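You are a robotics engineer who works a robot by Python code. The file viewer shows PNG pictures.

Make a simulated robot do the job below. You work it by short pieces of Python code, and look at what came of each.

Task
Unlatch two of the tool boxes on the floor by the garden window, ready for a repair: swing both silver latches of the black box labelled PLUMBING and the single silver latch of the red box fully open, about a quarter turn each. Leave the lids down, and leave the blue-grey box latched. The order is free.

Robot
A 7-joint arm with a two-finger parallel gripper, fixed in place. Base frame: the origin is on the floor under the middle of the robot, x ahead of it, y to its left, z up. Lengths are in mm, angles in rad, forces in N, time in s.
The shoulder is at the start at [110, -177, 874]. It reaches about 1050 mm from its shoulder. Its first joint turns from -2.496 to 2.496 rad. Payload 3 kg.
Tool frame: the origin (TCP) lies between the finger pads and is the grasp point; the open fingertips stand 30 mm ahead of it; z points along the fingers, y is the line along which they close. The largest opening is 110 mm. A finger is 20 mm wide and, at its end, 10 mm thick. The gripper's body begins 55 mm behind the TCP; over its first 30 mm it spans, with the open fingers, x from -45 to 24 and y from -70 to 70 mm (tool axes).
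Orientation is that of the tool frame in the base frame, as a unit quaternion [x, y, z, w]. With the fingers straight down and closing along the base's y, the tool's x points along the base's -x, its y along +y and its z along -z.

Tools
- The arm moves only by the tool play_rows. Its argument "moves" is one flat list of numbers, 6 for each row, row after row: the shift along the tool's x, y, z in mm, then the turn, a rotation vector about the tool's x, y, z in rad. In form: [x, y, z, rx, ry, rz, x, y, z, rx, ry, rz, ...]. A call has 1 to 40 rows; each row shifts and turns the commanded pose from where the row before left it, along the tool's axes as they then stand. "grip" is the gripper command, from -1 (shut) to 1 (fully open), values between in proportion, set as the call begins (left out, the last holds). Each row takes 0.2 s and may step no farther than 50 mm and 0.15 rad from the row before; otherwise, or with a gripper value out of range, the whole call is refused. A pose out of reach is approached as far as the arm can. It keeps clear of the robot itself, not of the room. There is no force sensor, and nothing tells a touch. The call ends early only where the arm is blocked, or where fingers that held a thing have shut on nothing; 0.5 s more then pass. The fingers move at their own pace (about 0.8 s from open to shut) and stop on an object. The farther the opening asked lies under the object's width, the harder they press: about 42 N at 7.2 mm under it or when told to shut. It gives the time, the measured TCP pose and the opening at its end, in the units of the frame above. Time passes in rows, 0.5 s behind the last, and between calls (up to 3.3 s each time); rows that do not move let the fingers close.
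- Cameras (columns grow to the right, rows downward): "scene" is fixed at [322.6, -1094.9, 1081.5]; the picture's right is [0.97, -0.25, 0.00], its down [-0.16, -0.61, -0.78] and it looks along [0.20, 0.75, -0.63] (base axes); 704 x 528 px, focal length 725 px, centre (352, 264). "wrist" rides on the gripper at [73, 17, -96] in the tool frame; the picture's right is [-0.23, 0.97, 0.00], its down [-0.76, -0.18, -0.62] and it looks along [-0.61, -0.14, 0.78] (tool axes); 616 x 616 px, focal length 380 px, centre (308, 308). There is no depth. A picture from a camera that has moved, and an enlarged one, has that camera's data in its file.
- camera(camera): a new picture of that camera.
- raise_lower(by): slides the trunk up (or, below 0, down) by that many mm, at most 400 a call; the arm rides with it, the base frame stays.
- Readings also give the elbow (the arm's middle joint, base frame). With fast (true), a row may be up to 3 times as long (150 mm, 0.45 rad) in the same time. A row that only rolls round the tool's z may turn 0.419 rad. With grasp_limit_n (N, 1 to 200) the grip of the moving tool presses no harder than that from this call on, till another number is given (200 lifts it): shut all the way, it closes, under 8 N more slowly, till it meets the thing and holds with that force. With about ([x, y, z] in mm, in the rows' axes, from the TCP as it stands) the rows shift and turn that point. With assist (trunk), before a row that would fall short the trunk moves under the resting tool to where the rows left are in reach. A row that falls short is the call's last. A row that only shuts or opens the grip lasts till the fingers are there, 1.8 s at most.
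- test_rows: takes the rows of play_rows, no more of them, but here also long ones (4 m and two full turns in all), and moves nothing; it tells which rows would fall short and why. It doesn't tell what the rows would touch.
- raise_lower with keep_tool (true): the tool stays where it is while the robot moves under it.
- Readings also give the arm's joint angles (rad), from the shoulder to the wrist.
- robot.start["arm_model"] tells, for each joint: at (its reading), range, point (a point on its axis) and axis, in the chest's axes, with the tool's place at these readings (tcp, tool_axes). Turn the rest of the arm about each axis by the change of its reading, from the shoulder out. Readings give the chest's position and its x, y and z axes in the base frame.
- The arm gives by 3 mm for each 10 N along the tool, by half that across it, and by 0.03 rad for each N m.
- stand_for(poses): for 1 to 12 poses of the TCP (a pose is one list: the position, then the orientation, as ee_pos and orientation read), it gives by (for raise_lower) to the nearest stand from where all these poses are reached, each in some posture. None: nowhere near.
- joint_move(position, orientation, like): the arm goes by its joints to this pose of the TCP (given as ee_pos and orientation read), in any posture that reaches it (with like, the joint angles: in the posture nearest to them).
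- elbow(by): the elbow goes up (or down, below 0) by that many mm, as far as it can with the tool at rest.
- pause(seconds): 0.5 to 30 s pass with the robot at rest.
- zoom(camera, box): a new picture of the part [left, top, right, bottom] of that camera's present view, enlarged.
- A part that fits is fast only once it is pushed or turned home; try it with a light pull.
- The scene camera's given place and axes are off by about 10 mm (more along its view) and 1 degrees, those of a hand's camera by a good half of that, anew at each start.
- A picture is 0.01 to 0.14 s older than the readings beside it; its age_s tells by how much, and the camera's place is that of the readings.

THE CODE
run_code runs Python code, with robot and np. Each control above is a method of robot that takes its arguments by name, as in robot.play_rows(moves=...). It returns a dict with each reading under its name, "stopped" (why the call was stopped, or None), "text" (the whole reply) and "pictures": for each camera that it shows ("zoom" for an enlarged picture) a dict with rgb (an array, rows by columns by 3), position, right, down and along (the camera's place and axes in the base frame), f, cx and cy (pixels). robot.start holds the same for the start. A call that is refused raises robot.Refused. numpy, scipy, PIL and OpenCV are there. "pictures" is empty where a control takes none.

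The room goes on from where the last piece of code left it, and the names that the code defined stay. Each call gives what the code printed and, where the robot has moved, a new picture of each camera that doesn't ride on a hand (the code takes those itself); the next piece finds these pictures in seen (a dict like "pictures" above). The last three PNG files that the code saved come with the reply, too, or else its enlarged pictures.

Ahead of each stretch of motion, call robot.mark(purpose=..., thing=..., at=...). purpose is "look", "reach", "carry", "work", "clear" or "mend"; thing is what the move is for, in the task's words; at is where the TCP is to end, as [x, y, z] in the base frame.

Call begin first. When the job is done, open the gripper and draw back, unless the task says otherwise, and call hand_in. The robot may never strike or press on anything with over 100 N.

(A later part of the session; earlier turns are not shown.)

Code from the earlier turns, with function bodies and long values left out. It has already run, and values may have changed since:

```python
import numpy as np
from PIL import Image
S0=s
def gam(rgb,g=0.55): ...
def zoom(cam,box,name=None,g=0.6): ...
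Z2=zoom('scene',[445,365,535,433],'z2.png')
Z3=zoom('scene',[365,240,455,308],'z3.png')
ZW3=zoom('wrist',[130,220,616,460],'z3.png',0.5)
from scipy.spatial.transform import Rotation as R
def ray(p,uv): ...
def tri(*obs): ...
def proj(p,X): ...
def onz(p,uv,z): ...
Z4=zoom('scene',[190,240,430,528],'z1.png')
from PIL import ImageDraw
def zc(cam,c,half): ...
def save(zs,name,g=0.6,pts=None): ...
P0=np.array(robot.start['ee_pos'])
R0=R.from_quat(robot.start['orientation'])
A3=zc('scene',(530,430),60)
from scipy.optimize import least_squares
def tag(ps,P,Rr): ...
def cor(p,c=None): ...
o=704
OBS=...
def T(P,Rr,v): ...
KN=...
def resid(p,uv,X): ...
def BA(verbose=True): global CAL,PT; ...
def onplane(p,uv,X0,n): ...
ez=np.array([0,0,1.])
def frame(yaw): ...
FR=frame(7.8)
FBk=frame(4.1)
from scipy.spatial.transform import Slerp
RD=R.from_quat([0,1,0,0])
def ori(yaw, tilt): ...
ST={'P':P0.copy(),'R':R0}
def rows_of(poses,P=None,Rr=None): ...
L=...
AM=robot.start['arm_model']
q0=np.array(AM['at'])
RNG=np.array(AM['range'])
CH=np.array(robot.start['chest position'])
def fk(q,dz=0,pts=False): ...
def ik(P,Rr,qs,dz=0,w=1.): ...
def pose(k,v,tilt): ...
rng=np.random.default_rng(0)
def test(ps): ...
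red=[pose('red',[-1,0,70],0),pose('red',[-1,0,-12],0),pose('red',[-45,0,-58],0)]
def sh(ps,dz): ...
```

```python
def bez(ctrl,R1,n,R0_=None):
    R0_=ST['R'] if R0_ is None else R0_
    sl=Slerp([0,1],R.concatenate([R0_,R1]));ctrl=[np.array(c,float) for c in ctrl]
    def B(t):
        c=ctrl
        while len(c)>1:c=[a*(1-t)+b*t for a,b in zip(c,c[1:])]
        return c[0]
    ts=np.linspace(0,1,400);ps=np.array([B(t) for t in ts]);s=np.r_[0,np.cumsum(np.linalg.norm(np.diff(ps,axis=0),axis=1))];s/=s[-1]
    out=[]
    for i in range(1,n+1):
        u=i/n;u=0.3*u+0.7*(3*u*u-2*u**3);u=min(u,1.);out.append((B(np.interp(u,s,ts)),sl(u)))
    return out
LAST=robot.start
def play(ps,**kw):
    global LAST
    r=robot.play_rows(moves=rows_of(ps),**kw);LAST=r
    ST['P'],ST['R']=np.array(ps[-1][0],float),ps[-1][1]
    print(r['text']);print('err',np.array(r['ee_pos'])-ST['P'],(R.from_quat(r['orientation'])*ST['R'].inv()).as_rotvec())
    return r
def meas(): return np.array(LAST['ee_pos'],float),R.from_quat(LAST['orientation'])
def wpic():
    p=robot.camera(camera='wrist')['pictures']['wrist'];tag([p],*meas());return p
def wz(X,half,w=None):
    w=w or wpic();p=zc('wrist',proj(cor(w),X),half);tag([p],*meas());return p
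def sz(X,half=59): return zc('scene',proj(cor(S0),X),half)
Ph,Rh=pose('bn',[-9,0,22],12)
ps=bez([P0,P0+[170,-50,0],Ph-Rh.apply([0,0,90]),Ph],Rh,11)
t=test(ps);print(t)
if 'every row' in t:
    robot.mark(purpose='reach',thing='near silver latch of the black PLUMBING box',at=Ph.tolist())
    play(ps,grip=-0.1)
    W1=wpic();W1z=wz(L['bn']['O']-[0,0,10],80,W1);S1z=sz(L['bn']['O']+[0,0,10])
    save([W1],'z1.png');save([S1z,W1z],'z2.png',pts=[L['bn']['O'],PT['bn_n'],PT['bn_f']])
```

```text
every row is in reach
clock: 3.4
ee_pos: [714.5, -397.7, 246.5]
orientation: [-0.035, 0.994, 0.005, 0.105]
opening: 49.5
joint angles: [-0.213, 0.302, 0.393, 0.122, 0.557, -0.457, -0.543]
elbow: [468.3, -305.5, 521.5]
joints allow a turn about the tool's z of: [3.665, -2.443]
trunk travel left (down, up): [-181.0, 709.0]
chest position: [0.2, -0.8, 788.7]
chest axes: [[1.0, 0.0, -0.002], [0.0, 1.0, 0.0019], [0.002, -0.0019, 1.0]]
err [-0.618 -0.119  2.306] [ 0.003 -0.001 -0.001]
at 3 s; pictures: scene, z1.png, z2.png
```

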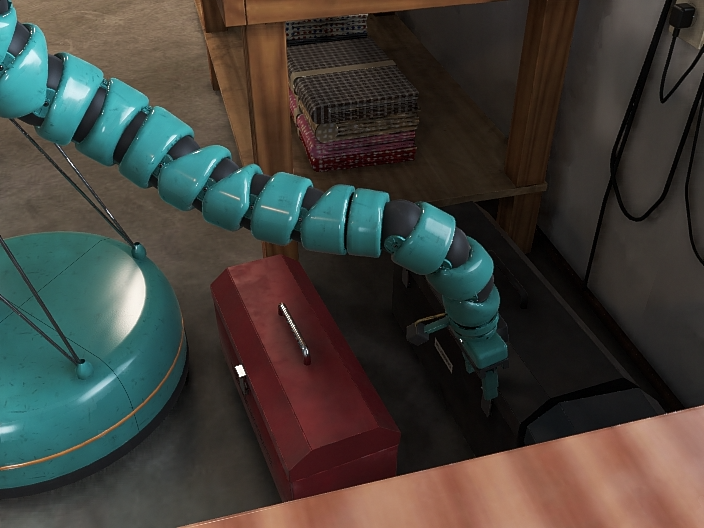

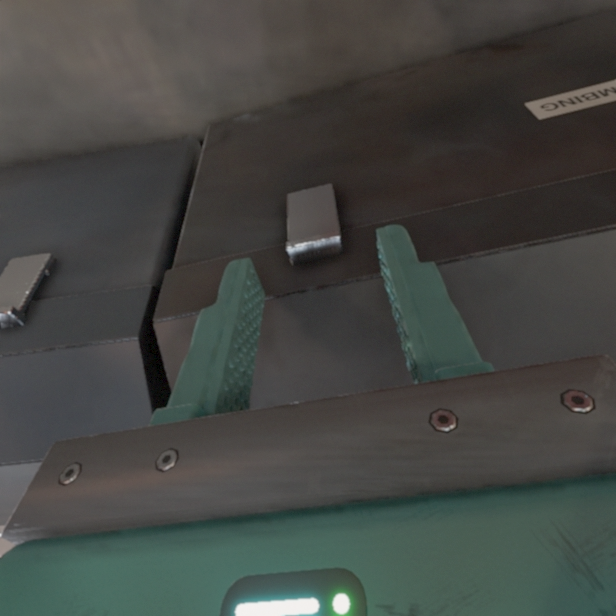

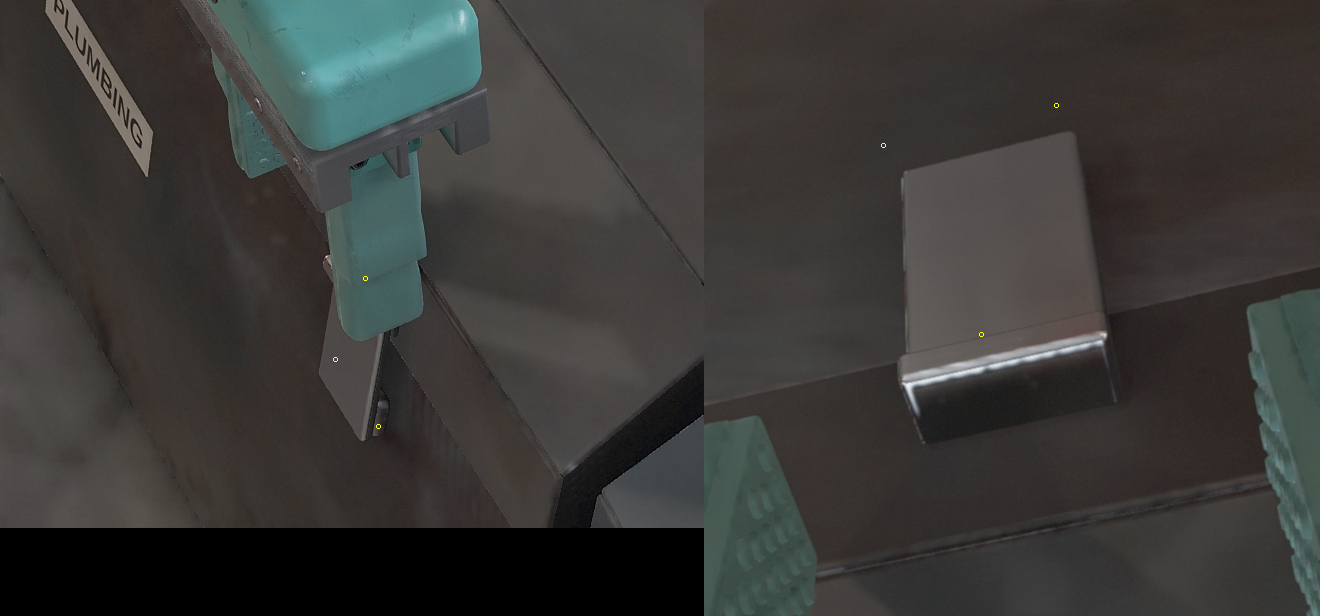

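```python
def save(zs,name,g=0.6,pts=None):
    ims=[]
    for z in zs:
        im=Image.fromarray(gam(z['rgb'],g))
        if pts is not None:
            d=ImageDraw.Draw(im)
            for X in pts:
                u,v=proj(cor(z),X); d.ellipse([u-2,v-2,u+2,v+2],outline=(255,255,0))
        ims.append(im)
    o=Image.new('RGB',(sum(i.width for i in ims),max(i.height for i in ims)));x=0
    for i in ims:o.paste(i,(x,0));x+=i.width
    o.save(name)
print([proj(cor(W1z),X)+[704,0] for X in [L['bn']['O'],PT['bn_n'],PT['bn_f']]])
P1,R1=meas()
OBS['bn_n'].append((W1z,(903-o,171)));OBS['bn_f'].append((W1z,(1074-o,131)))
OBS['c_no']=[(Z2,(342,255)),(W1z,(901-o,384))]
OBS['c_fo']=[(Z2,(285,166)),(W1z,(1109-o,335))]
OBS['c_ni']=[(Z2,(392,240)),(W1z,(923-o,445))]
OBS['c_fi']=[(Z2,(335,152)),(W1z,(1119-o,401))]
OBS['l3'].append((W1,(540,120)));OBS['l4'].append((W1,(524.5,103)))
KN+=[(W1z,(758-o,417),T(P1,R1,[9.5,-24.75,30]),.7),(W1z,(817-o,558),T(P1,R1,[-9.5,-24.75,30]),.7),(W1z,(1248-o,305),T(P1,R1,[9.5,24.75,30]),.7),(S1z,(385,332),T(P1,R1,[0,-34.2,29.5]),1.5)]
BA()
print(np.mean([PT['c_no'],PT['c_fo']],0),L['bn']['O'])
```

```text
[array([1017.424,  361.864]), array([916.568, 174.823]), array([1084.087,  134.505])]
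cal [  7.186   1.964 -12.16    0.01    0.006  -0.011   6.93   -1.134  -4.871
   0.002  -0.003   0.019] cost 18.61340872426713 49
r_no [ 359.6 -233.7  163.6] [0.8 1.1 2.4] [0.0, 0.0]
r_ni [ 370.9 -232.3  163.5] [0.8 1.1 2.4] [0.0, 0.0]
r_fi [ 367.2 -208.   164.6] [0.8 1.3 2.6] [0.0, 0.0]
rc1 [ 402.9 -444.4  168.6] [0.7 1.  1.2] [0.1, 0.1]
rc2 [ 439.5 -439.8  199.6] [0.7 0.9 1.2] [0.3, 0.4]
rc3 [ 546.3 -425.3  199.4] [0.8 0.7 1.1] [0.2, 0.2]
rc4 [ 582.7 -420.8  168.7] [0.8 0.7 1.2] [0.0, 0.0]
l1 [ 728.7 -190.3  116.6] [1.1 1.1 1.2] [0.2, 0.2]
l2 [ 728.2 -190.3   97.1] [1.1 1.1 1.3] [0.5, 0.5]
l3 [ 734.  -265.4  116.6] [0.9 0.9 1.2] [0.2, 0.1, 0.3]
l4 [ 733.2 -265.8   97.1] [0.9 0.9 1.3] [0.5, 0.2, 0.6]
bfloor [714.4  22.8  -0.3] [1.8 2.  1.7] [0.6, 0.6]
bn_f [ 732.7 -386.   144.5] [0.9 0.6 1.3] [0.1, 0.2, 0.3]
bn_n [ 734.8 -410.7  143.6] [0.9 0.5 1.3] [0.1, 0.2, 0.2]
c_no [ 730.9 -411.1  192.7] [1.  0.5 1.2] [0.3, 0.3]
c_fo [ 729.4 -385.6  192.2] [1.  0.6 1.3] [0.1, 0.1]
c_ni [ 741.9 -410.5  192.7] [1.  0.5 1.2] [0.1, 0.1]
c_fi [ 740.3 -385.3  192.4] [1.  0.6 1.3] [0.2, 0.2]
[[0.4, -0.4], [0.2, -0.7], [0.0, -0.4], [0.1, 0.0], [-1.4, 0.4], [-0.1, 0.2], [-0.2, 0.5], [-0.8, 0.6], [-0.5, -2.3]]
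[ 730.139 -398.355  192.468] [ 730.316 -396.491  192.849]
at 3 s; pictures: none, as the robot has not moved
```

```python
L['bn']['O']=np.mean([PT['c_no'],PT['c_fo']],0)
def loc(k,X): return L[k]['F']@(np.array(X)-L[k]['O'])
def glob(k,v): return L[k]['O']+L[k]['F'].T@np.array(v,float)
for a,b in [((300,224),(153,319)),((281,310),(165,271))]:
    X,e=tri((cor(A3),a),(cor(W1),b));print('lid',loc('bn',X),e)
ST['P']=meas()[0]
Pg,Rg=pose('bn',[-1,0,-12],12)
robot.mark(purpose='reach',thing='near silver latch of the black PLUMBING box',at=Pg.tolist())
play(bez([ST['P'],Pg],Rg,3))
P2,R2=meas();print('tip',loc('bn',T(P2,R2,[0,0,30])))
W2=wpic();W2z=wz(L['bn']['O']-[0,0,10],100,W2);S2z=sz(L['bn']['O']+[0,0,0])
save([S2z,W2z],'z2.png',pts=[PT[n] for n in('c_no','c_fo','bn_n','bn_f')])
```

```text
lid [ 13.255 -85.18   15.247] [0.8, 0.8]
lid [ 12.81  -85.517 -18.278] [0.6, 0.6]
clock: 4.5
ee_pos: [721.9, -396.6, 209.4]
orientation: [-0.035, 0.994, 0.005, 0.105]
opening: 49.5
joint angles: [-0.105, 0.351, 0.305, 0.047, 0.422, -0.386, -0.623]
elbow: [495.3, -304.6, 526.5]
joints allow a turn about the tool's z of: [3.665, -2.443]
trunk travel left (down, up): [-181.0, 709.0]
chest position: [0.3, -0.8, 788.7]
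chest axes: [[1.0, 0.0002, -0.0021], [-0.0001, 1.0, 0.0019], [0.0021, -0.0019, 1.0]]
err [-1.021  2.272 -0.412] [ 0.003 -0.001 -0.001]
tip [ -1.822   2.41  -12.405]
at 5 s; pictures: scene, z2.png
```

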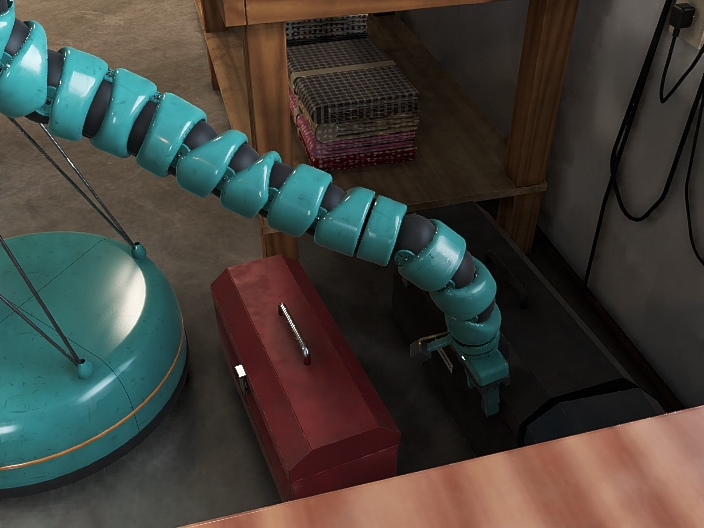

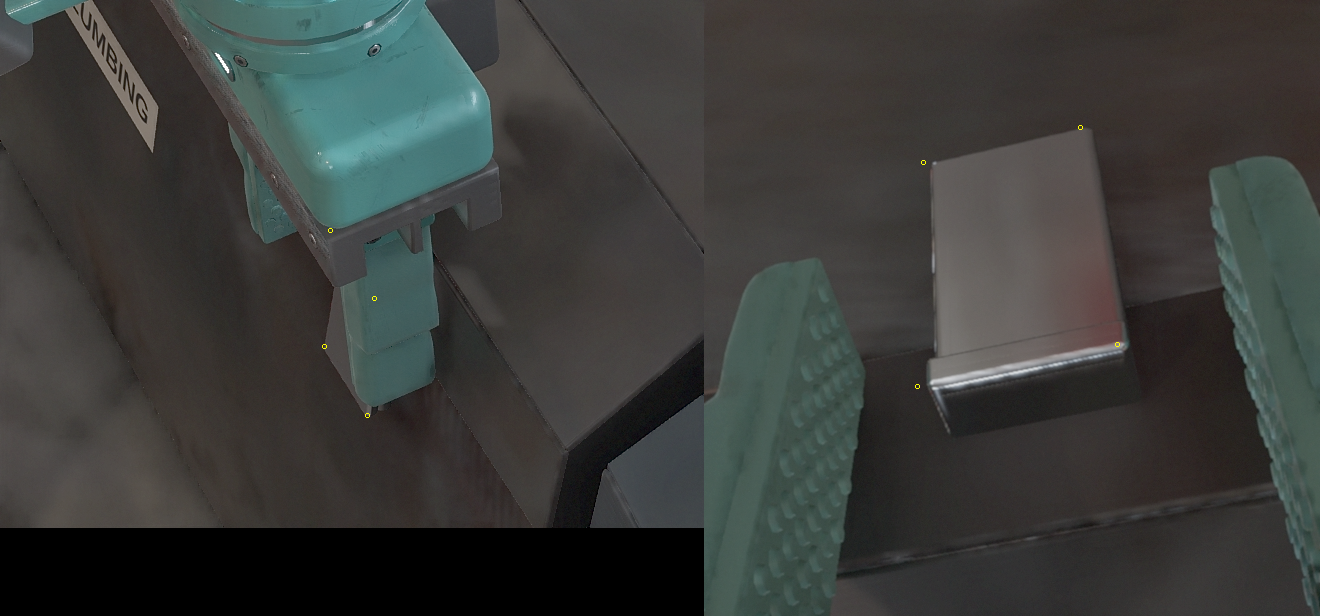

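```python
PIV=np.array([4.,0,-4.5]);HIN=np.array([6.,0,-45.])
def rot(v,a,H=None):
    H=HIN if H is None else H
    return H+R.from_euler('y',-a,degrees=True).apply(np.array(v,float)-H)
def arc(k,Pg,Rg,angs): return [(Pg+L[k]['F'].T@(rot(PIV,a)-PIV),Rg) for a in angs]
Pg=ST['P']+L['bn']['F'].T@[0.5,-0.8,0]
ps=arc('bn',Pg,Rg,[4,10,17,25,33,40])
robot.mark(purpose='work',thing='near silver latch of the black PLUMBING box',at=ps[-1][0].tolist())
r=play([(Pg,Rg)]*4,grip=-1,grasp_limit_n=20)
if 20<r['opening']<28:
    play(ps)
def model(k,a): return [glob(k,rot([x,y,z],a)) for y in(-12.6,12.6) for x,z in[(0,0),(11.1,0),(3.8,-48.5)]]
def look(k,a,name='z2.png',g=0.6):
    w=wpic();c=glob(k,rot([4,0,-15],a));a_=wz(c,110,w);b_=sz(c)
    save([b_,a_],name,pts=model(k,a),g=g);print('tip',loc(k,T(*meas(),[0,0,30])));return b_,a_,w
S3z,W3z,W3=look('bn',40)
```

```text
clock: 7.3
ee_pos: [722.9, -399.2, 209.1]
orientation: [-0.035, 0.994, 0.003, 0.103]
opening: 25.8
joint angles: [-0.087, 0.358, 0.293, 0.038, 0.401, -0.38, -0.628]
elbow: [497.4, -305.5, 529.0]
joints allow a turn about the tool's z of: [3.665, -2.443]
trunk travel left (down, up): [-181.0, 709.0]
chest position: [0.1, -0.7, 788.7]
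chest axes: [[1.0, -0.0001, -0.0019], [0.0001, 1.0, 0.0018], [0.0019, -0.0018, 1.0]]
err [-0.576  0.434 -0.712] [-0.001  0.003 -0.001]
clock: 8.8
ee_pos: [699.3, -399.9, 199.7]
orientation: [-0.037, 0.993, 0.004, 0.108]
opening: 25.9
joint angles: [-0.19, 0.295, 0.368, 0.093, 0.567, -0.41, -0.599]
elbow: [461.9, -309.2, 499.6]
joints allow a turn about the tool's z of: [3.84, -2.443]
trunk travel left (down, up): [-181.0, 709.0]
chest position: [1.5, -0.5, 789.4]
chest axes: [[1.0, -0.0001, -0.0014], [0.0001, 1.0, 0.0016], [0.0014, -0.0016, 1.0]]
err [1.323 1.562 0.649] [ 0.    -0.007  0.003]
tip [-24.422   0.681 -22.066]
at 9 s; pictures: scene, z2.png
```

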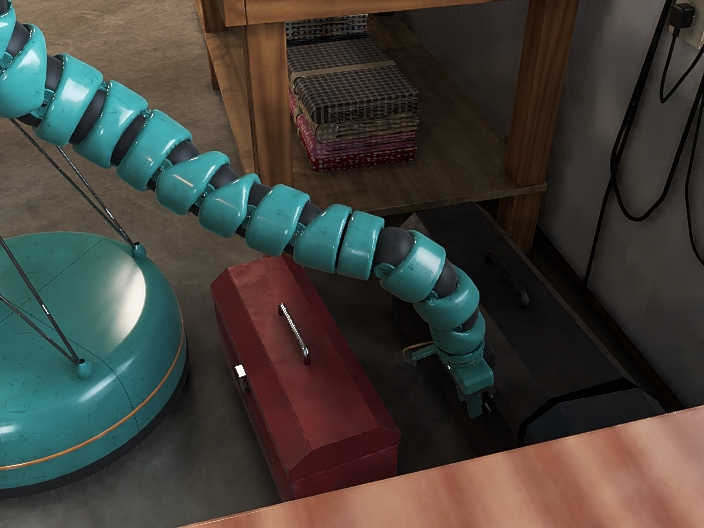

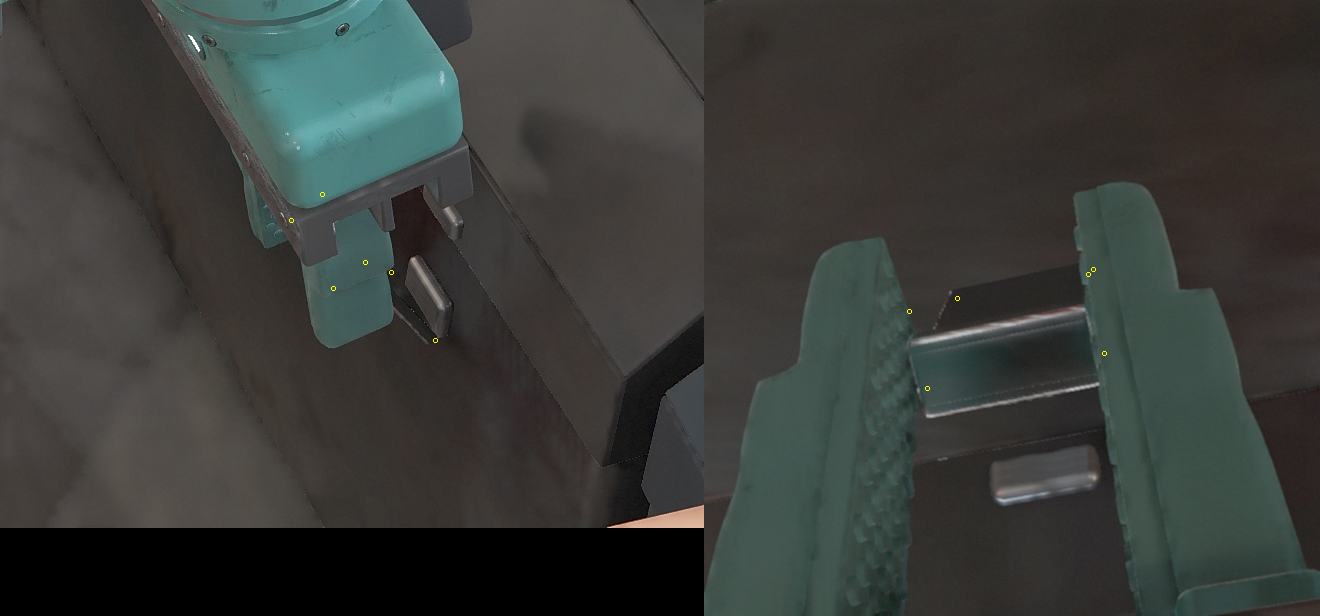

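```python
def side(k,p,uv,y=-12.6): return loc(k,onplane(p,uv,glob(k,[0,y,0]),L[k]['F'][1]))
print('bottom corner',side('bn',S3z,(428,343)),'block',side('bn',S3z,(449,336)),side('bn',S3z,(453,306)))
print(loc('bn',tri((cor(S3z),(428,343)),(cor(W3z),(951-o,290)))[0]))
for H in ([6,0,-45],[5.3,0,-48.3],[8,0,-48.3],[9,0,-42]):
  for a in (28,32,36):
    print(H,a,[ (proj(cor(W3z),glob('bn',rot([x,-12.6,z],a,np.array(H))))+[704,0]).round().tolist() for x,z in [(0,0),(11.1,0),(3.8,-48.5)]],proj(cor(S3z),glob('bn',rot([3.8,-12.6,-48.5],a,np.array(H)))).round())
print('box corner moved?',proj(S3z,ray(A3,(300,224))[0]+1000*ray(A3,(300,224))[1]))
z=sz(glob('bn',[5,-10,-40]),25);save([z],'z1.png',g=.5,pts=[PT['bn_n'],PT['bn_f']]);S3zz=z
```

```text
bottom corner [  4.591 -12.6   -49.509] block [ 10.917 -12.6   -49.171] [ 10.563 -12.6   -36.623]
[  4.1   -13.211 -48.813]
[6, 0, -45] 28 [[924.0, 378.0], [943.0, 448.0], [957.0, 295.0]] [432. 341.]
[6, 0, -45] 32 [[919.0, 356.0], [938.0, 429.0], [957.0, 296.0]] [433. 341.]
[6, 0, -45] 36 [[914.0, 334.0], [932.0, 409.0], [958.0, 297.0]] [434. 340.]
[5.3, 0, -48.3] 28 [[921.0, 370.0], [941.0, 441.0], [955.0, 289.0]] [427. 343.]
[5.3, 0, -48.3] 32 [[915.0, 347.0], [935.0, 421.0], [955.0, 288.0]] [427. 343.]
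[5.3, 0, -48.3] 36 [[910.0, 323.0], [929.0, 399.0], [955.0, 288.0]] [427. 343.]
[8, 0, -48.3] 28 [[922.0, 365.0], [941.0, 435.0], [955.0, 285.0]] [427. 345.]
[8, 0, -48.3] 32 [[916.0, 341.0], [935.0, 414.0], [955.0, 284.0]] [428. 346.]
[8, 0, -48.3] 36 [[911.0, 317.0], [929.0, 393.0], [955.0, 284.0]] [428. 346.]
[9, 0, -42] 28 [[927.0, 380.0], [946.0, 449.0], [959.0, 297.0]] [438. 342.]
[9, 0, -42] 32 [[923.0, 359.0], [941.0, 431.0], [960.0, 299.0]] [439. 341.]
[9, 0, -42] 36 [[919.0, 339.0], [936.0, 412.0], [960.0, 301.0]] [441. 341.]
box corner moved? [625.868 377.645]
at 9 s; pictures: z1.png
```

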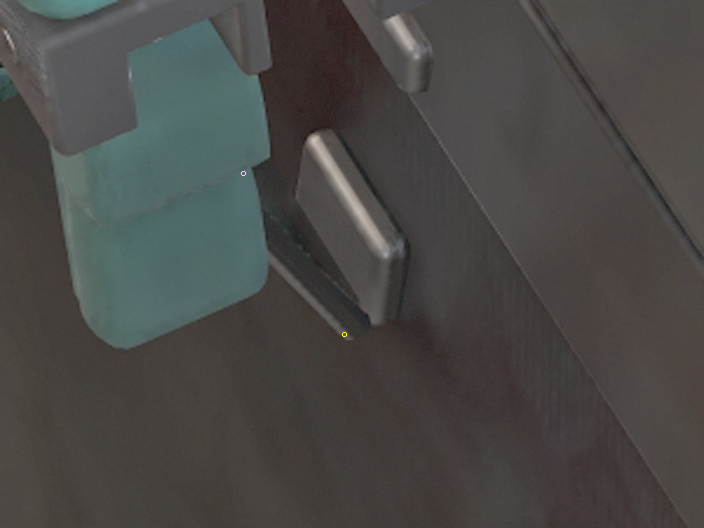

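```python
HIN=np.array([5.3,0,-48.3]);PIV=np.array([3.,0,-2.5])
k='bn';Pc=ST['P'].copy()
angs=[38,47,57,67,77,86,93,97]
ps=[(Pc+L[k]['F'].T@(rot(PIV,a)-rot(PIV,32)+np.array([2.5,0,0])*min(1,(a-32)/50)),Rg) for a in angs]
t=test(ps);print(t)
if 'every row' in t:
    robot.mark(purpose='work',thing='near silver latch of the black PLUMBING box',at=ps[-1][0].tolist())
    play(ps)
    S4z,W4z,W4=look('bn',90)
```

```text
every row is in reach
clock: 10.9
ee_pos: [683.9, -400.4, 163.0]
orientation: [-0.037, 0.993, 0.004, 0.108]
opening: 25.9
joint angles: [-0.143, 0.29, 0.333, 0.073, 0.56, -0.375, -0.644]
elbow: [456.8, -311.4, 482.8]
joints allow a turn about the tool's z of: [3.84, -2.443]
trunk travel left (down, up): [-182.0, 708.0]
chest position: [1.8, -0.8, 789.1]
chest axes: [[1.0, -0.0002, -0.0017], [0.0002, 1.0, 0.0018], [0.0017, -0.0018, 1.0]]
stopped in row 8: the arm was blocked; the commanded pose is now the measured one
err [2.338 2.239 9.435] [ 0.    -0.007  0.003]
tip [-39.818   1.283 -58.766]
at 11 s; pictures: scene, z2.png
```

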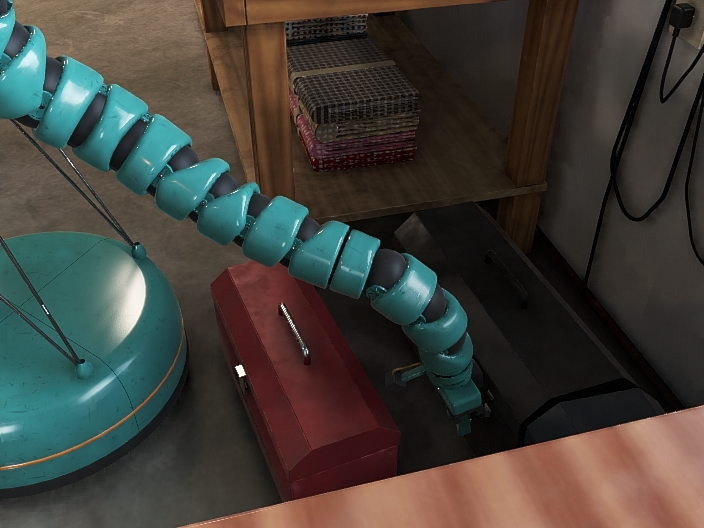

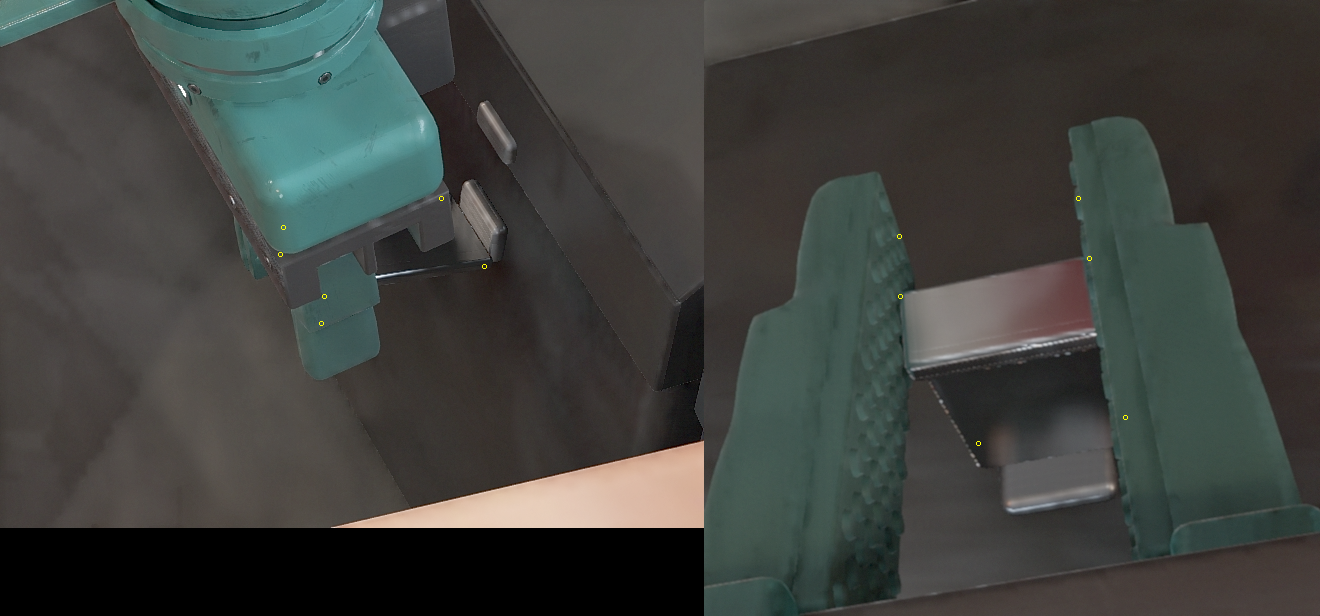

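```python
ST['P'],ST['R']=meas()
for a in (74,77,80,83,86):
    print(a,[ (proj(cor(W4z),glob('bn',rot([x,-12.6,z],a)))+[704,0]).round().tolist() for x,z in [(0,0),(11.1,0),(6.9,-48.5)]],[proj(cor(S4z),glob('bn',rot([5.3,-12.6,z],a))).round().tolist() for z in(-48.3,-18)])
a=side('bn',S4z,(378,280));b=side('bn',S4z,(488,263));print(a,b,np.degrees(np.arctan2(b[0]-a[0],a[2]-b[2])))
zz=sz(ST['P']+[-30,0,80],80);save([zz],'z1.png',g=.5)
zz2=sz(ST['P']+[30,0,50],35);save([zz2],'z2.png',g=.5)
save([W4],'z3.png')
print('cam',cor(W4)['position'])
print('box corner',proj(S4z,ray(A3,(300,224))[0]+1000*ray(A3,(300,224))[1]), 'red corner',proj(cor(zz),PT['rc4']),proj(cor(zz),PT['rc3']))
```

```text
74 [[901.0, 312.0], [910.0, 392.0], [981.0, 459.0]] [[484.0, 263.0], [390.0, 272.0]]
77 [[900.0, 296.0], [907.0, 372.0], [981.0, 459.0]] [[484.0, 263.0], [389.0, 276.0]]
80 [[900.0, 281.0], [905.0, 354.0], [980.0, 459.0]] [[484.0, 263.0], [387.0, 280.0]]
83 [[899.0, 266.0], [903.0, 336.0], [980.0, 459.0]] [[484.0, 263.0], [386.0, 284.0]]
86 [[899.0, 253.0], [902.0, 318.0], [980.0, 459.0]] [[484.0, 263.0], [384.0, 288.0]]
[-27.191 -12.6   -42.064] [  6.598 -12.6   -48.829] 78.67834956110347
cam [ 584.291 -393.212  242.568]
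box corner [678.968 301.245] red corner [167.269 491.804] [ 72.934 467.413]
at 11 s; pictures: z1.png, z2.png, z3.png
```

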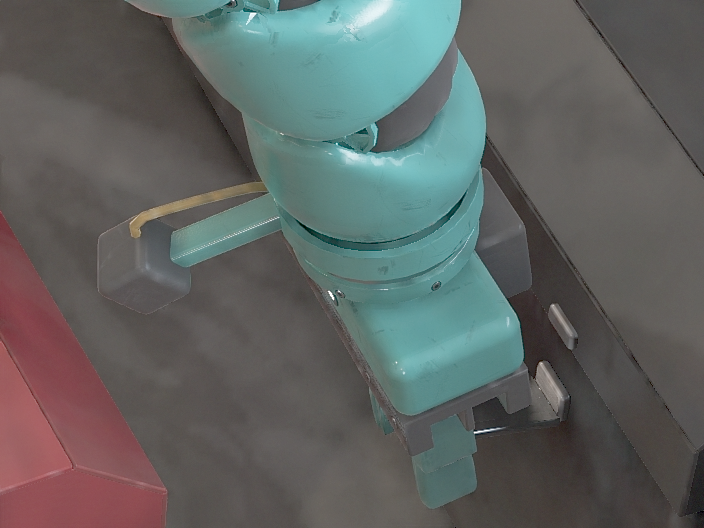

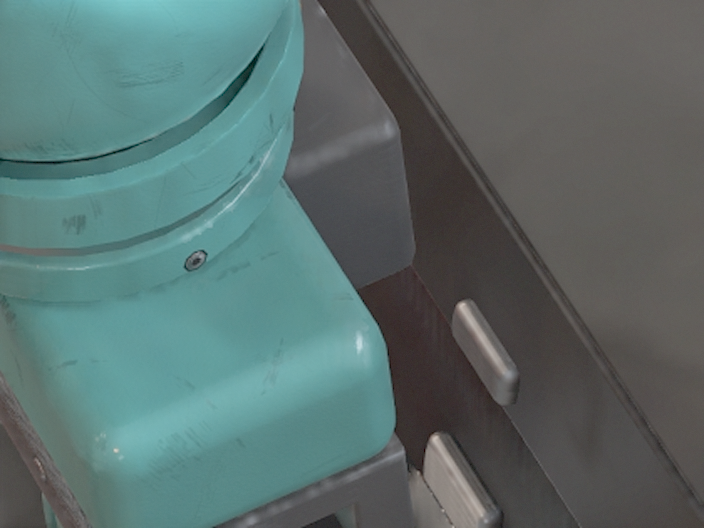

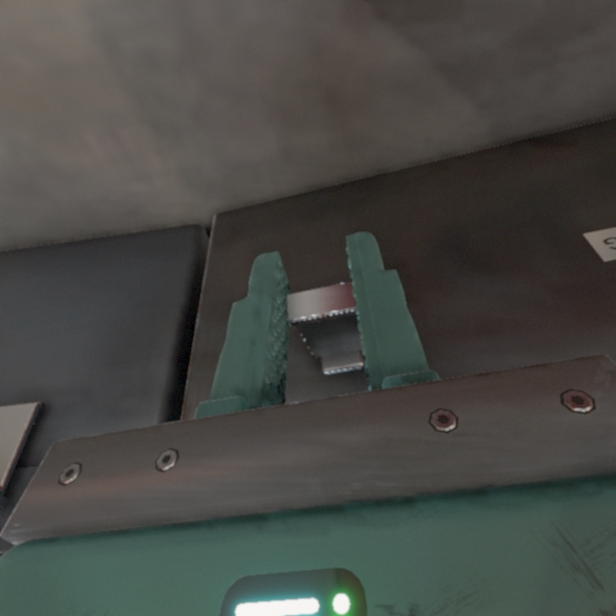

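```python
def play(ps,**kw):
    global LAST
    r=robot.play_rows(moves=rows_of(ps),**kw);LAST=r
    ST['P'],ST['R']=np.array(ps[-1][0],float),ps[-1][1]
    print(r['text']);print('err',np.array(r['ee_pos'])-ST['P'],(R.from_quat(r['orientation'])*ST['R'].inv()).as_rotvec())
    if r['stopped']: ST['P'],ST['R']=meas()
    return r
Pc=ST['P'].copy();Rc=ST['R']
ps=[(Pc+L[k]['F'].T@(rot(PIV,a)-rot(PIV,78)),Rc) for a in (81,84.5)]
robot.mark(purpose='work',thing='near silver latch of the black PLUMBING box',at=ps[-1][0].tolist())
play(ps)
S5z,W5z,W5=look('bn',90)
for a in (74,77,80,83,86):
    print(a,[ (proj(cor(W5z),glob('bn',rot([x,-12.6,z],a)))+[704,0]).round().tolist() for x,z in [(0,0),(11.1,0),(6.9,-48.5)]],[proj(cor(S5z),glob('bn',rot([5.3,-12.6,z],a))).round().tolist() for z in(-48.3,-18)])
```

```text
clock: 11.5
ee_pos: [683.9, -400.4, 162.9]
orientation: [-0.038, 0.993, 0.006, 0.11]
opening: 25.9
joint angles: [-0.136, 0.291, 0.33, 0.07, 0.559, -0.372, -0.648]
elbow: [457.9, -307.2, 485.4]
joints allow a turn about the tool's z of: [3.84, -2.443]
trunk travel left (down, up): [-182.0, 708.0]
chest position: [0.3, 0.1, 788.3]
chest axes: [[1.0, -0.0001, -0.0008], [0.0001, 1.0, 0.0013], [0.0008, -0.0013, 1.0]]
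err [0.531 0.038 5.072] [ 0.004 -0.004  0.002]
tip [-39.698   1.405 -58.839]
74 [[902.0, 314.0], [911.0, 393.0], [981.0, 456.0]] [[484.0, 263.0], [390.0, 272.0]]
77 [[901.0, 298.0], [908.0, 374.0], [981.0, 456.0]] [[484.0, 263.0], [389.0, 276.0]]
80 [[901.0, 282.0], [906.0, 355.0], [981.0, 456.0]] [[484.0, 263.0], [387.0, 280.0]]
83 [[900.0, 268.0], [904.0, 337.0], [981.0, 456.0]] [[484.0, 263.0], [386.0, 284.0]]
86 [[900.0, 254.0], [903.0, 320.0], [981.0, 456.0]] [[484.0, 263.0], [384.0, 288.0]]
at 12 s; pictures: scene, z2.png
```

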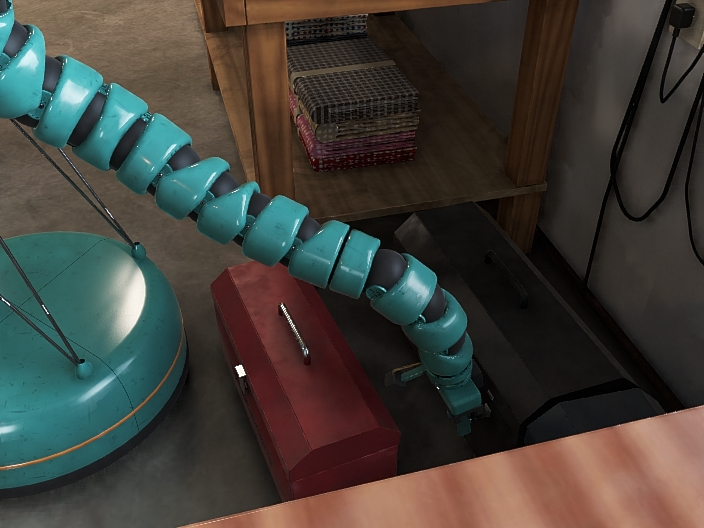

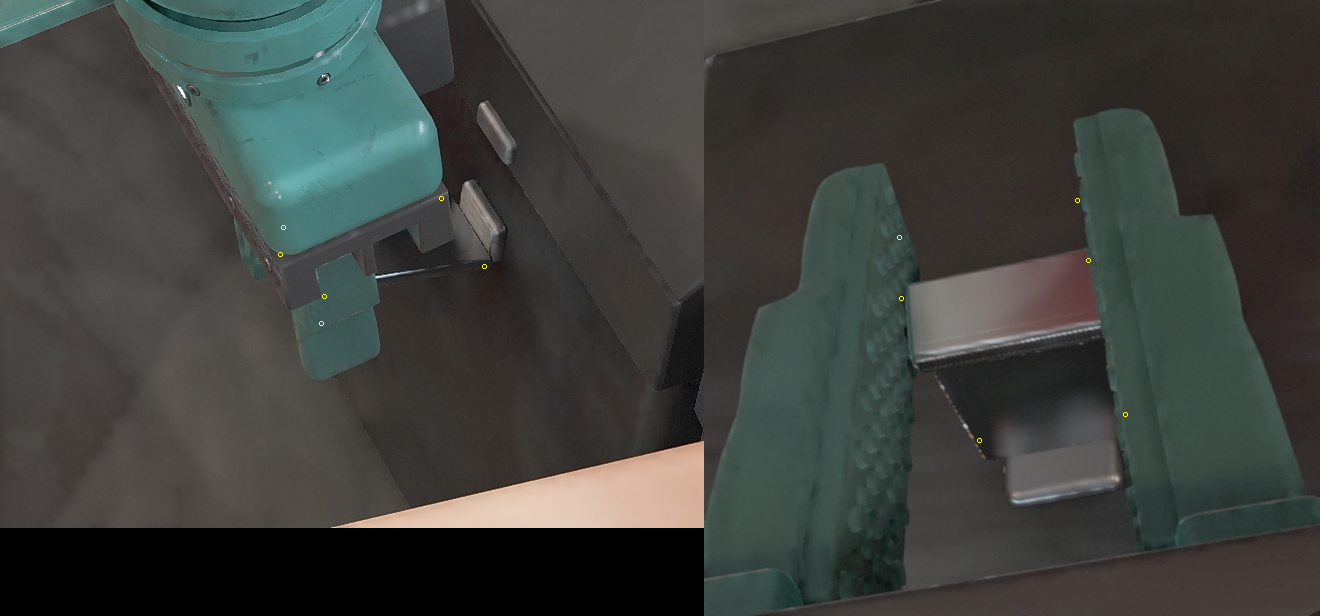

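```python
Pr=ST['P']+[0.5,0,4.5]
robot.mark(purpose='clear',thing='near silver latch of the black PLUMBING box',at=Pr.tolist())
play([(Pr,Rc)]*2,grip=-0.1)
S6z,W6z,W6=look('bn',78)
zt=L['bn']['O'][2]
c=[onplane(Z3,uv,[0,0,zt],ez) for uv in [(283,168),(323,158),(364,218),(322,228)]]
print(c,[loc('bn',x) for x in c])
L['bf']['O']=(c[0]+c[3])/2
Ph,Rh=pose('bf',[-9,0,22],12);Pc=ST['P']
ps=bez([Pc,Pc+[-5,0,55],Pc+[-5,0,110],Ph+[-12,-40,30],Ph],Rh,13)
print(test(ps))
for p,r in ps: print(loc('bn',T(p,r,[0,0,30])).round())
```

```text
clock: 13.0
ee_pos: [684.0, -401.6, 160.3]
orientation: [-0.038, 0.993, 0.006, 0.11]
opening: 49.8
joint angles: [-0.141, 0.286, 0.333, 0.077, 0.569, -0.375, -0.639]
elbow: [456.4, -308.5, 479.7]
joints allow a turn about the tool's z of: [3.84, -2.443]
trunk travel left (down, up): [-182.0, 708.0]
chest position: [0.8, -0.8, 789.6]
chest axes: [[1.0, 0.0, -0.0019], [0.0, 1.0, 0.002], [0.0019, -0.002, 1.0]]
err [ 0.131 -1.162 -2.028] [ 0.004 -0.004  0.002]
tip [-39.684   0.201 -61.439]
[array([706.743, -44.541, 192.468]), array([717.696, -43.424, 192.468]), array([719.792, -69.081, 192.468]), array([708.506, -69.993, 192.468])] [array([  1.961, 354.581,   0.   ]), array([ 12.965, 354.912,  -0.   ]), array([ 13.222, 329.171,   0.   ]), array([  1.899, 329.068,  -0.   ])]
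every row is in reach
[-41.   2. -46.]
[-42.   6. -24.]
[-42.  23.  -1.]
[-40.  53.  15.]
[-37.  89.  26.]
[-34. 128.  34.]
[-30. 169.  38.]
[-26. 209.  39.]
[-22. 247.  39.]
[-18. 280.  37.]
[-14. 309.  33.]
[-10. 330.  28.]
[ -7. 342.  22.]
at 13 s; pictures: scene, z2.png
```

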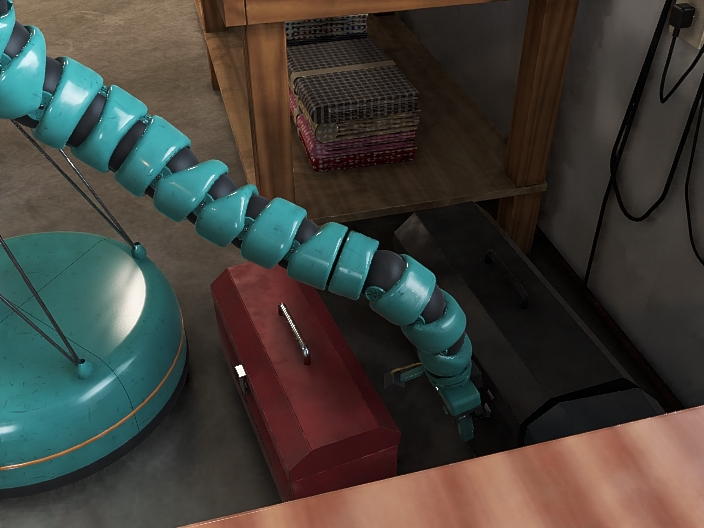

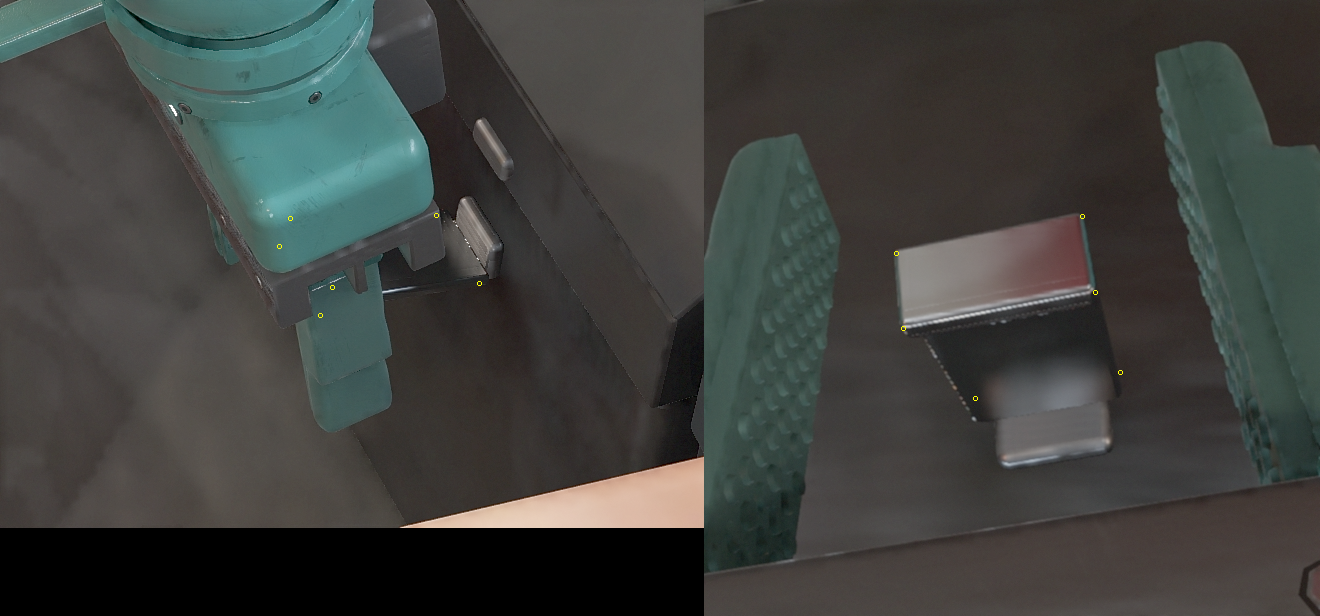

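```python
robot.mark(purpose='reach',thing='far silver latch of the black PLUMBING box',at=Ph.tolist())
play(ps)
S7z,W7z,W7=look('bf',0)
N1=sz(glob('bn',[-15,0,-40]),30);save([N1],'z1.png',g=.5,pts=model('bn',78))
```

```text
clock: 16.1
ee_pos: [691.4, -58.3, 244.7]
orientation: [-0.036, 0.994, 0.008, 0.104]
opening: 49.8
joint angles: [-0.599, 0.19, 0.325, 0.3, 0.501, -0.545, 0.29]
elbow: [437.8, -139.0, 469.4]
joints allow a turn about the tool's z of: [2.793, -3.142]
trunk travel left (down, up): [-182.0, 708.0]
chest position: [1.9, -0.9, 790.2]
chest axes: [[1.0, 0.0, -0.0018], [0.0, 1.0, 0.001], [0.0018, -0.001, 1.0]]
err [-1.026  0.056  0.888] [0.008 0.001 0.002]
tip [-10.038   0.387  22.885]
at 16 s; pictures: scene, z2.png, z1.png
```

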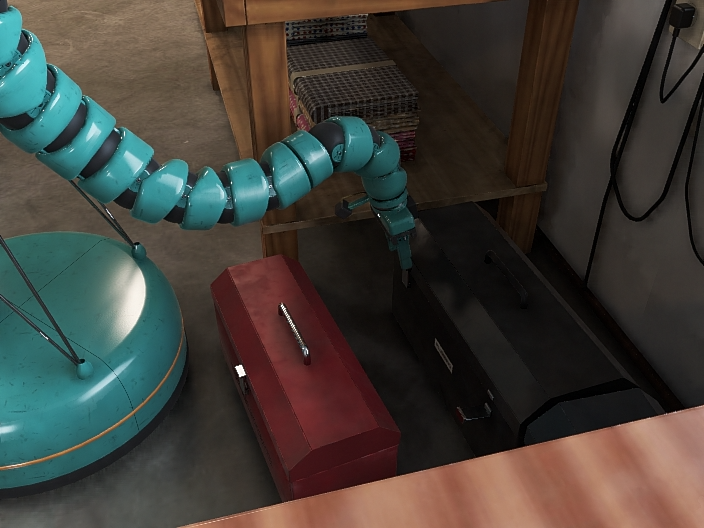

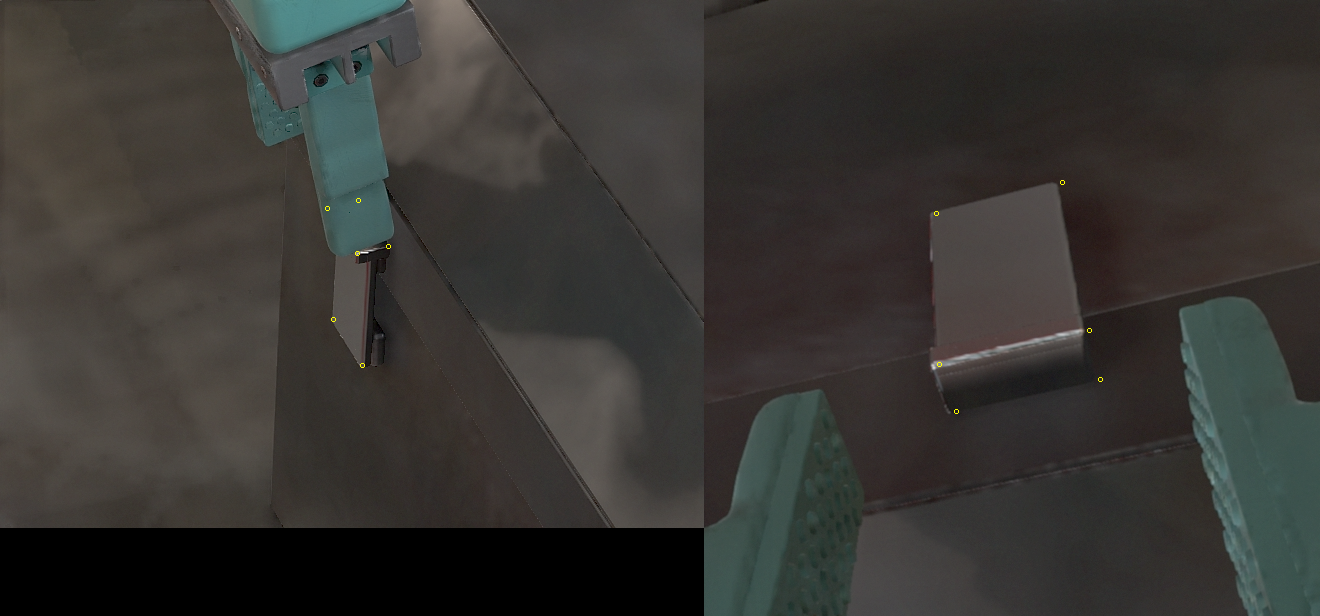

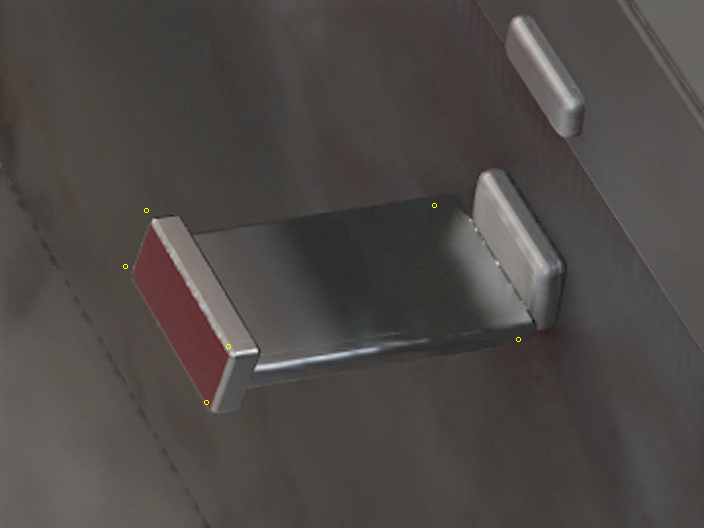

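```python
PIV=np.array([2.,0,-1.5])
def swing(k,Pg,Rg,end=86):
    angs=[4,11,20,30,41,52,62,71,78,83,end]
    return [(Pg+L[k]['F'].T@(rot(PIV,a)-PIV+np.array([3,0,0])*min(1,a/80)),Rg) for a in angs]
k='bf';name='far silver latch of the black PLUMBING box'
Pg,Rg=pose(k,[-0.3,-1,-13],12)
down=bez([ST['P'],Pg],Rg,3);sw=swing(k,Pg,Rg)
t=test(down+sw);print(t)
if 'every row' in t:
    robot.mark(purpose='reach',thing=name,at=Pg.tolist())
    r=play(down);tip=loc(k,T(*meas(),[0,0,30]));print(tip)
    if not r['stopped'] and np.linalg.norm(tip-[-0.7,-1,-12.3])<3.5:
        robot.mark(purpose='work',thing=name,at=sw[-1][0].tolist())
        r=play([(Pg,Rg)],grip=-1,grasp_limit_n=20)
        if 22<r['opening']<27.5: play(sw)
S8z,W8z,W8=look(k,80)
```

```text
every row is in reach
clock: 17.0
ee_pos: [699.4, -58.9, 208.3]
orientation: [-0.036, 0.994, 0.009, 0.104]
opening: 49.8
joint angles: [-0.63, 0.206, 0.309, 0.246, 0.457, -0.492, 0.227]
elbow: [444.1, -129.7, 460.1]
joints allow a turn about the tool's z of: [3.142, -3.142]
trunk travel left (down, up): [-182.0, 708.0]
chest position: [2.0, -0.9, 790.2]
chest axes: [[1.0, 0.0, -0.0018], [0.0, 1.0, 0.001], [0.0018, -0.001, 1.0]]
err [-1.775 -0.168 -0.512] [0.01  0.001 0.002]
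[ -2.1    -0.724 -13.514]
clock: 19.4
ee_pos: [698.3, -59.8, 208.9]
orientation: [-0.036, 0.994, 0.007, 0.103]
opening: 25.5
joint angles: [-0.632, 0.206, 0.309, 0.246, 0.454, -0.496, 0.229]
elbow: [443.0, -127.0, 463.7]
joints allow a turn about the tool's z of: [3.142, -3.142]
trunk travel left (down, up): [-182.0, 708.0]
chest position: [1.9, -0.8, 790.2]
chest axes: [[1.0, 0.0, -0.0018], [0.0, 1.0, 0.001], [0.0018, -0.001, 1.0]]
err [-2.875 -1.068  0.088] [0.006 0.003 0.002]
clock: 21.8
ee_pos: [658.1, -62.6, 169.0]
orientation: [-0.036, 0.994, 0.006, 0.103]
opening: 26.0
joint angles: [-0.613, 0.155, 0.291, 0.281, 0.457, -0.483, 0.3]
elbow: [405.3, -141.6, 426.3]
joints allow a turn about the tool's z of: [2.793, -3.316]
trunk travel left (down, up): [-182.0, 708.0]
chest position: [0.2, -0.5, 790.6]
chest axes: [[1.0, -0.0002, -0.0002], [0.0002, 1.0, 0.001], [0.0002, -0.001, 1.0]]
err [-2.563 -0.964  7.015] [0.004 0.003 0.001]
tip [-43.623  -1.638 -52.829]
at 22 s; pictures: scene, z2.png
```

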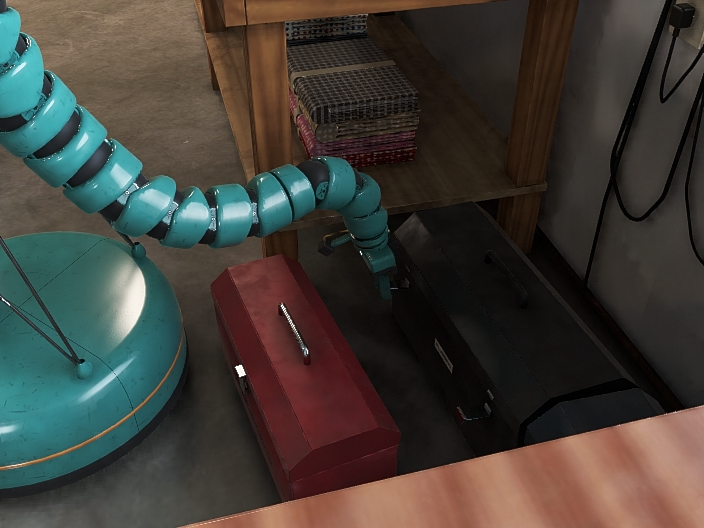

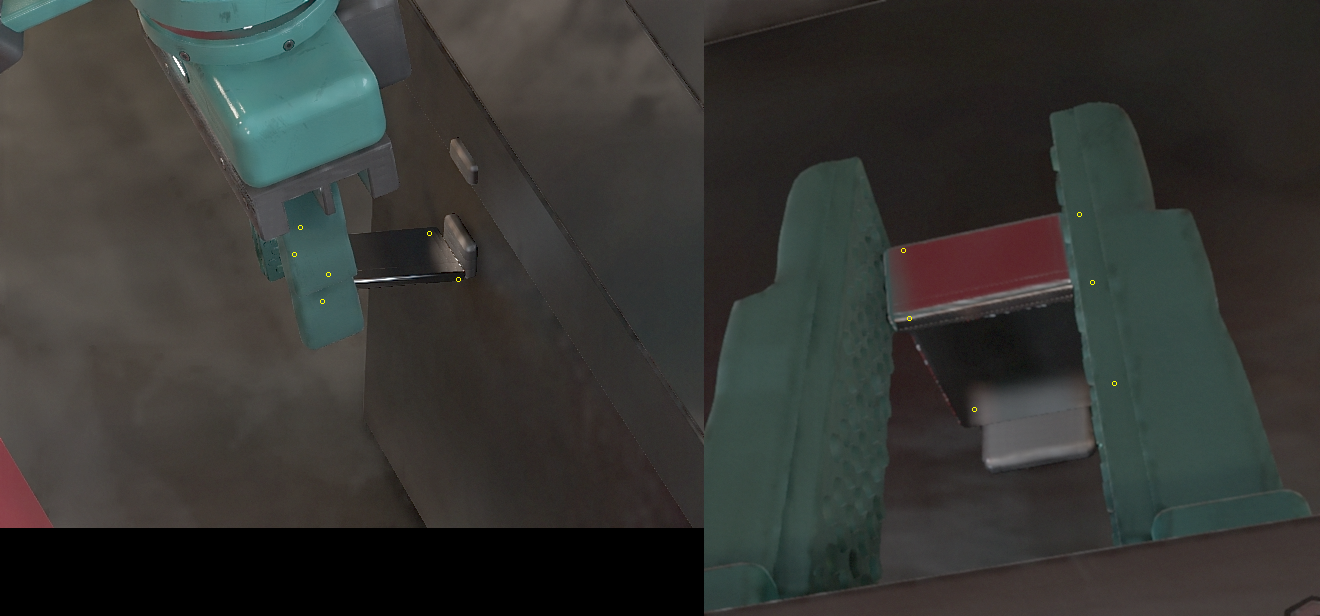

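```python
Pr=ST['P']+[0,0,7]
robot.mark(purpose='clear',thing=name,at=Pr.tolist())
play([(Pr,Rg)]*2,grip=-0.1)
S9z,W9z,W9=look(k,80)
L['red']['O']=PT['r_no']+12.6*L['red']['F'][1]
def redpath(Pc,lift):
    Ph,Rh=pose('red',[-6,0,22],0)
    ctrl=[Pc]+([Pc+[-5,0,110],Pc+[-20,0,190]] if lift else [Pc+[-30,-5,50]])+[np.array([480,-150,345.]),np.array([350,-215,340.]),Ph]
    ps=bez(ctrl,Rh,16 if lift else 13)
    Pg,Rg_=pose('red',[-1,0,-12],0)
    return ps,[(Pg,Rg_)]+swing('red',Pg,Rg_)
ps,rest=redpath(ST['P'],True);print('no trunk',test(ps+rest))
for dz in (80,110):
    ps,rest=redpath(ST['P']+[0,0,dz],False);print(dz,test(sh(ps+rest,dz)))
    for p,r in ps: print(T(p,r,[0,0,30]).round(),end=' ')
    print()
print(robot.stand_for(poses=[[*map(float,p),*map(float,r.as_quat())] for p,r in ps[5::2]+rest[::3]+rest[-1:]])['text'])
```

```text
clock: 22.9
ee_pos: [659.0, -64.2, 168.8]
orientation: [-0.036, 0.994, 0.007, 0.102]
opening: 49.1
joint angles: [-0.607, 0.154, 0.291, 0.283, 0.461, -0.485, 0.298]
elbow: [406.4, -146.7, 425.1]
joints allow a turn about the tool's z of: [2.793, -3.316]
trunk travel left (down, up): [-182.0, 708.0]
chest position: [1.6, -1.3, 790.7]
chest axes: [[1.0, 0.0, -0.0016], [0.0, 1.0, 0.0011], [0.0016, -0.0011, 1.0]]
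err [-1.663 -2.564 -0.185] [0.006 0.005 0.002]
tip [-42.896  -3.236 -53.04 ]
no trunk would fall short: row 11, 12, 13 (row 11: joint 3, 4 at its end (1 is at the shoulder); short by 38.0 mm and 0.017 rad; another posture of the arm reaches the last pose; with assist the robot looks for a place from which the rows are in reach)
80 every row is in reach
[658. -64. 231.] [640. -71. 245.] [614. -83. 258.] [583. -98. 271.] [ 547. -116.  281.] [ 509. -135.  287.] [ 470. -156.  289.] [ 431. -176.  284.] [ 397. -194.  271.] [ 371. -209.  249.] [ 357. -217.  223.] [ 353. -221.  200.] [ 352. -222.  186.] 
110 every row is in reach
[657. -64. 260.] [639. -71. 273.] [612. -84. 283.] [580. -99. 291.] [ 544. -117.  296.] [ 505. -137.  298.] [ 466. -157.  295.] [ 429. -177.  287.] [ 396. -195.  272.] [ 371. -209.  249.] [ 357. -217.  223.] [ 353. -221.  200.] [ 352. -222.  186.] 
by: 100.0
at 23 s; pictures: scene, z2.png
```

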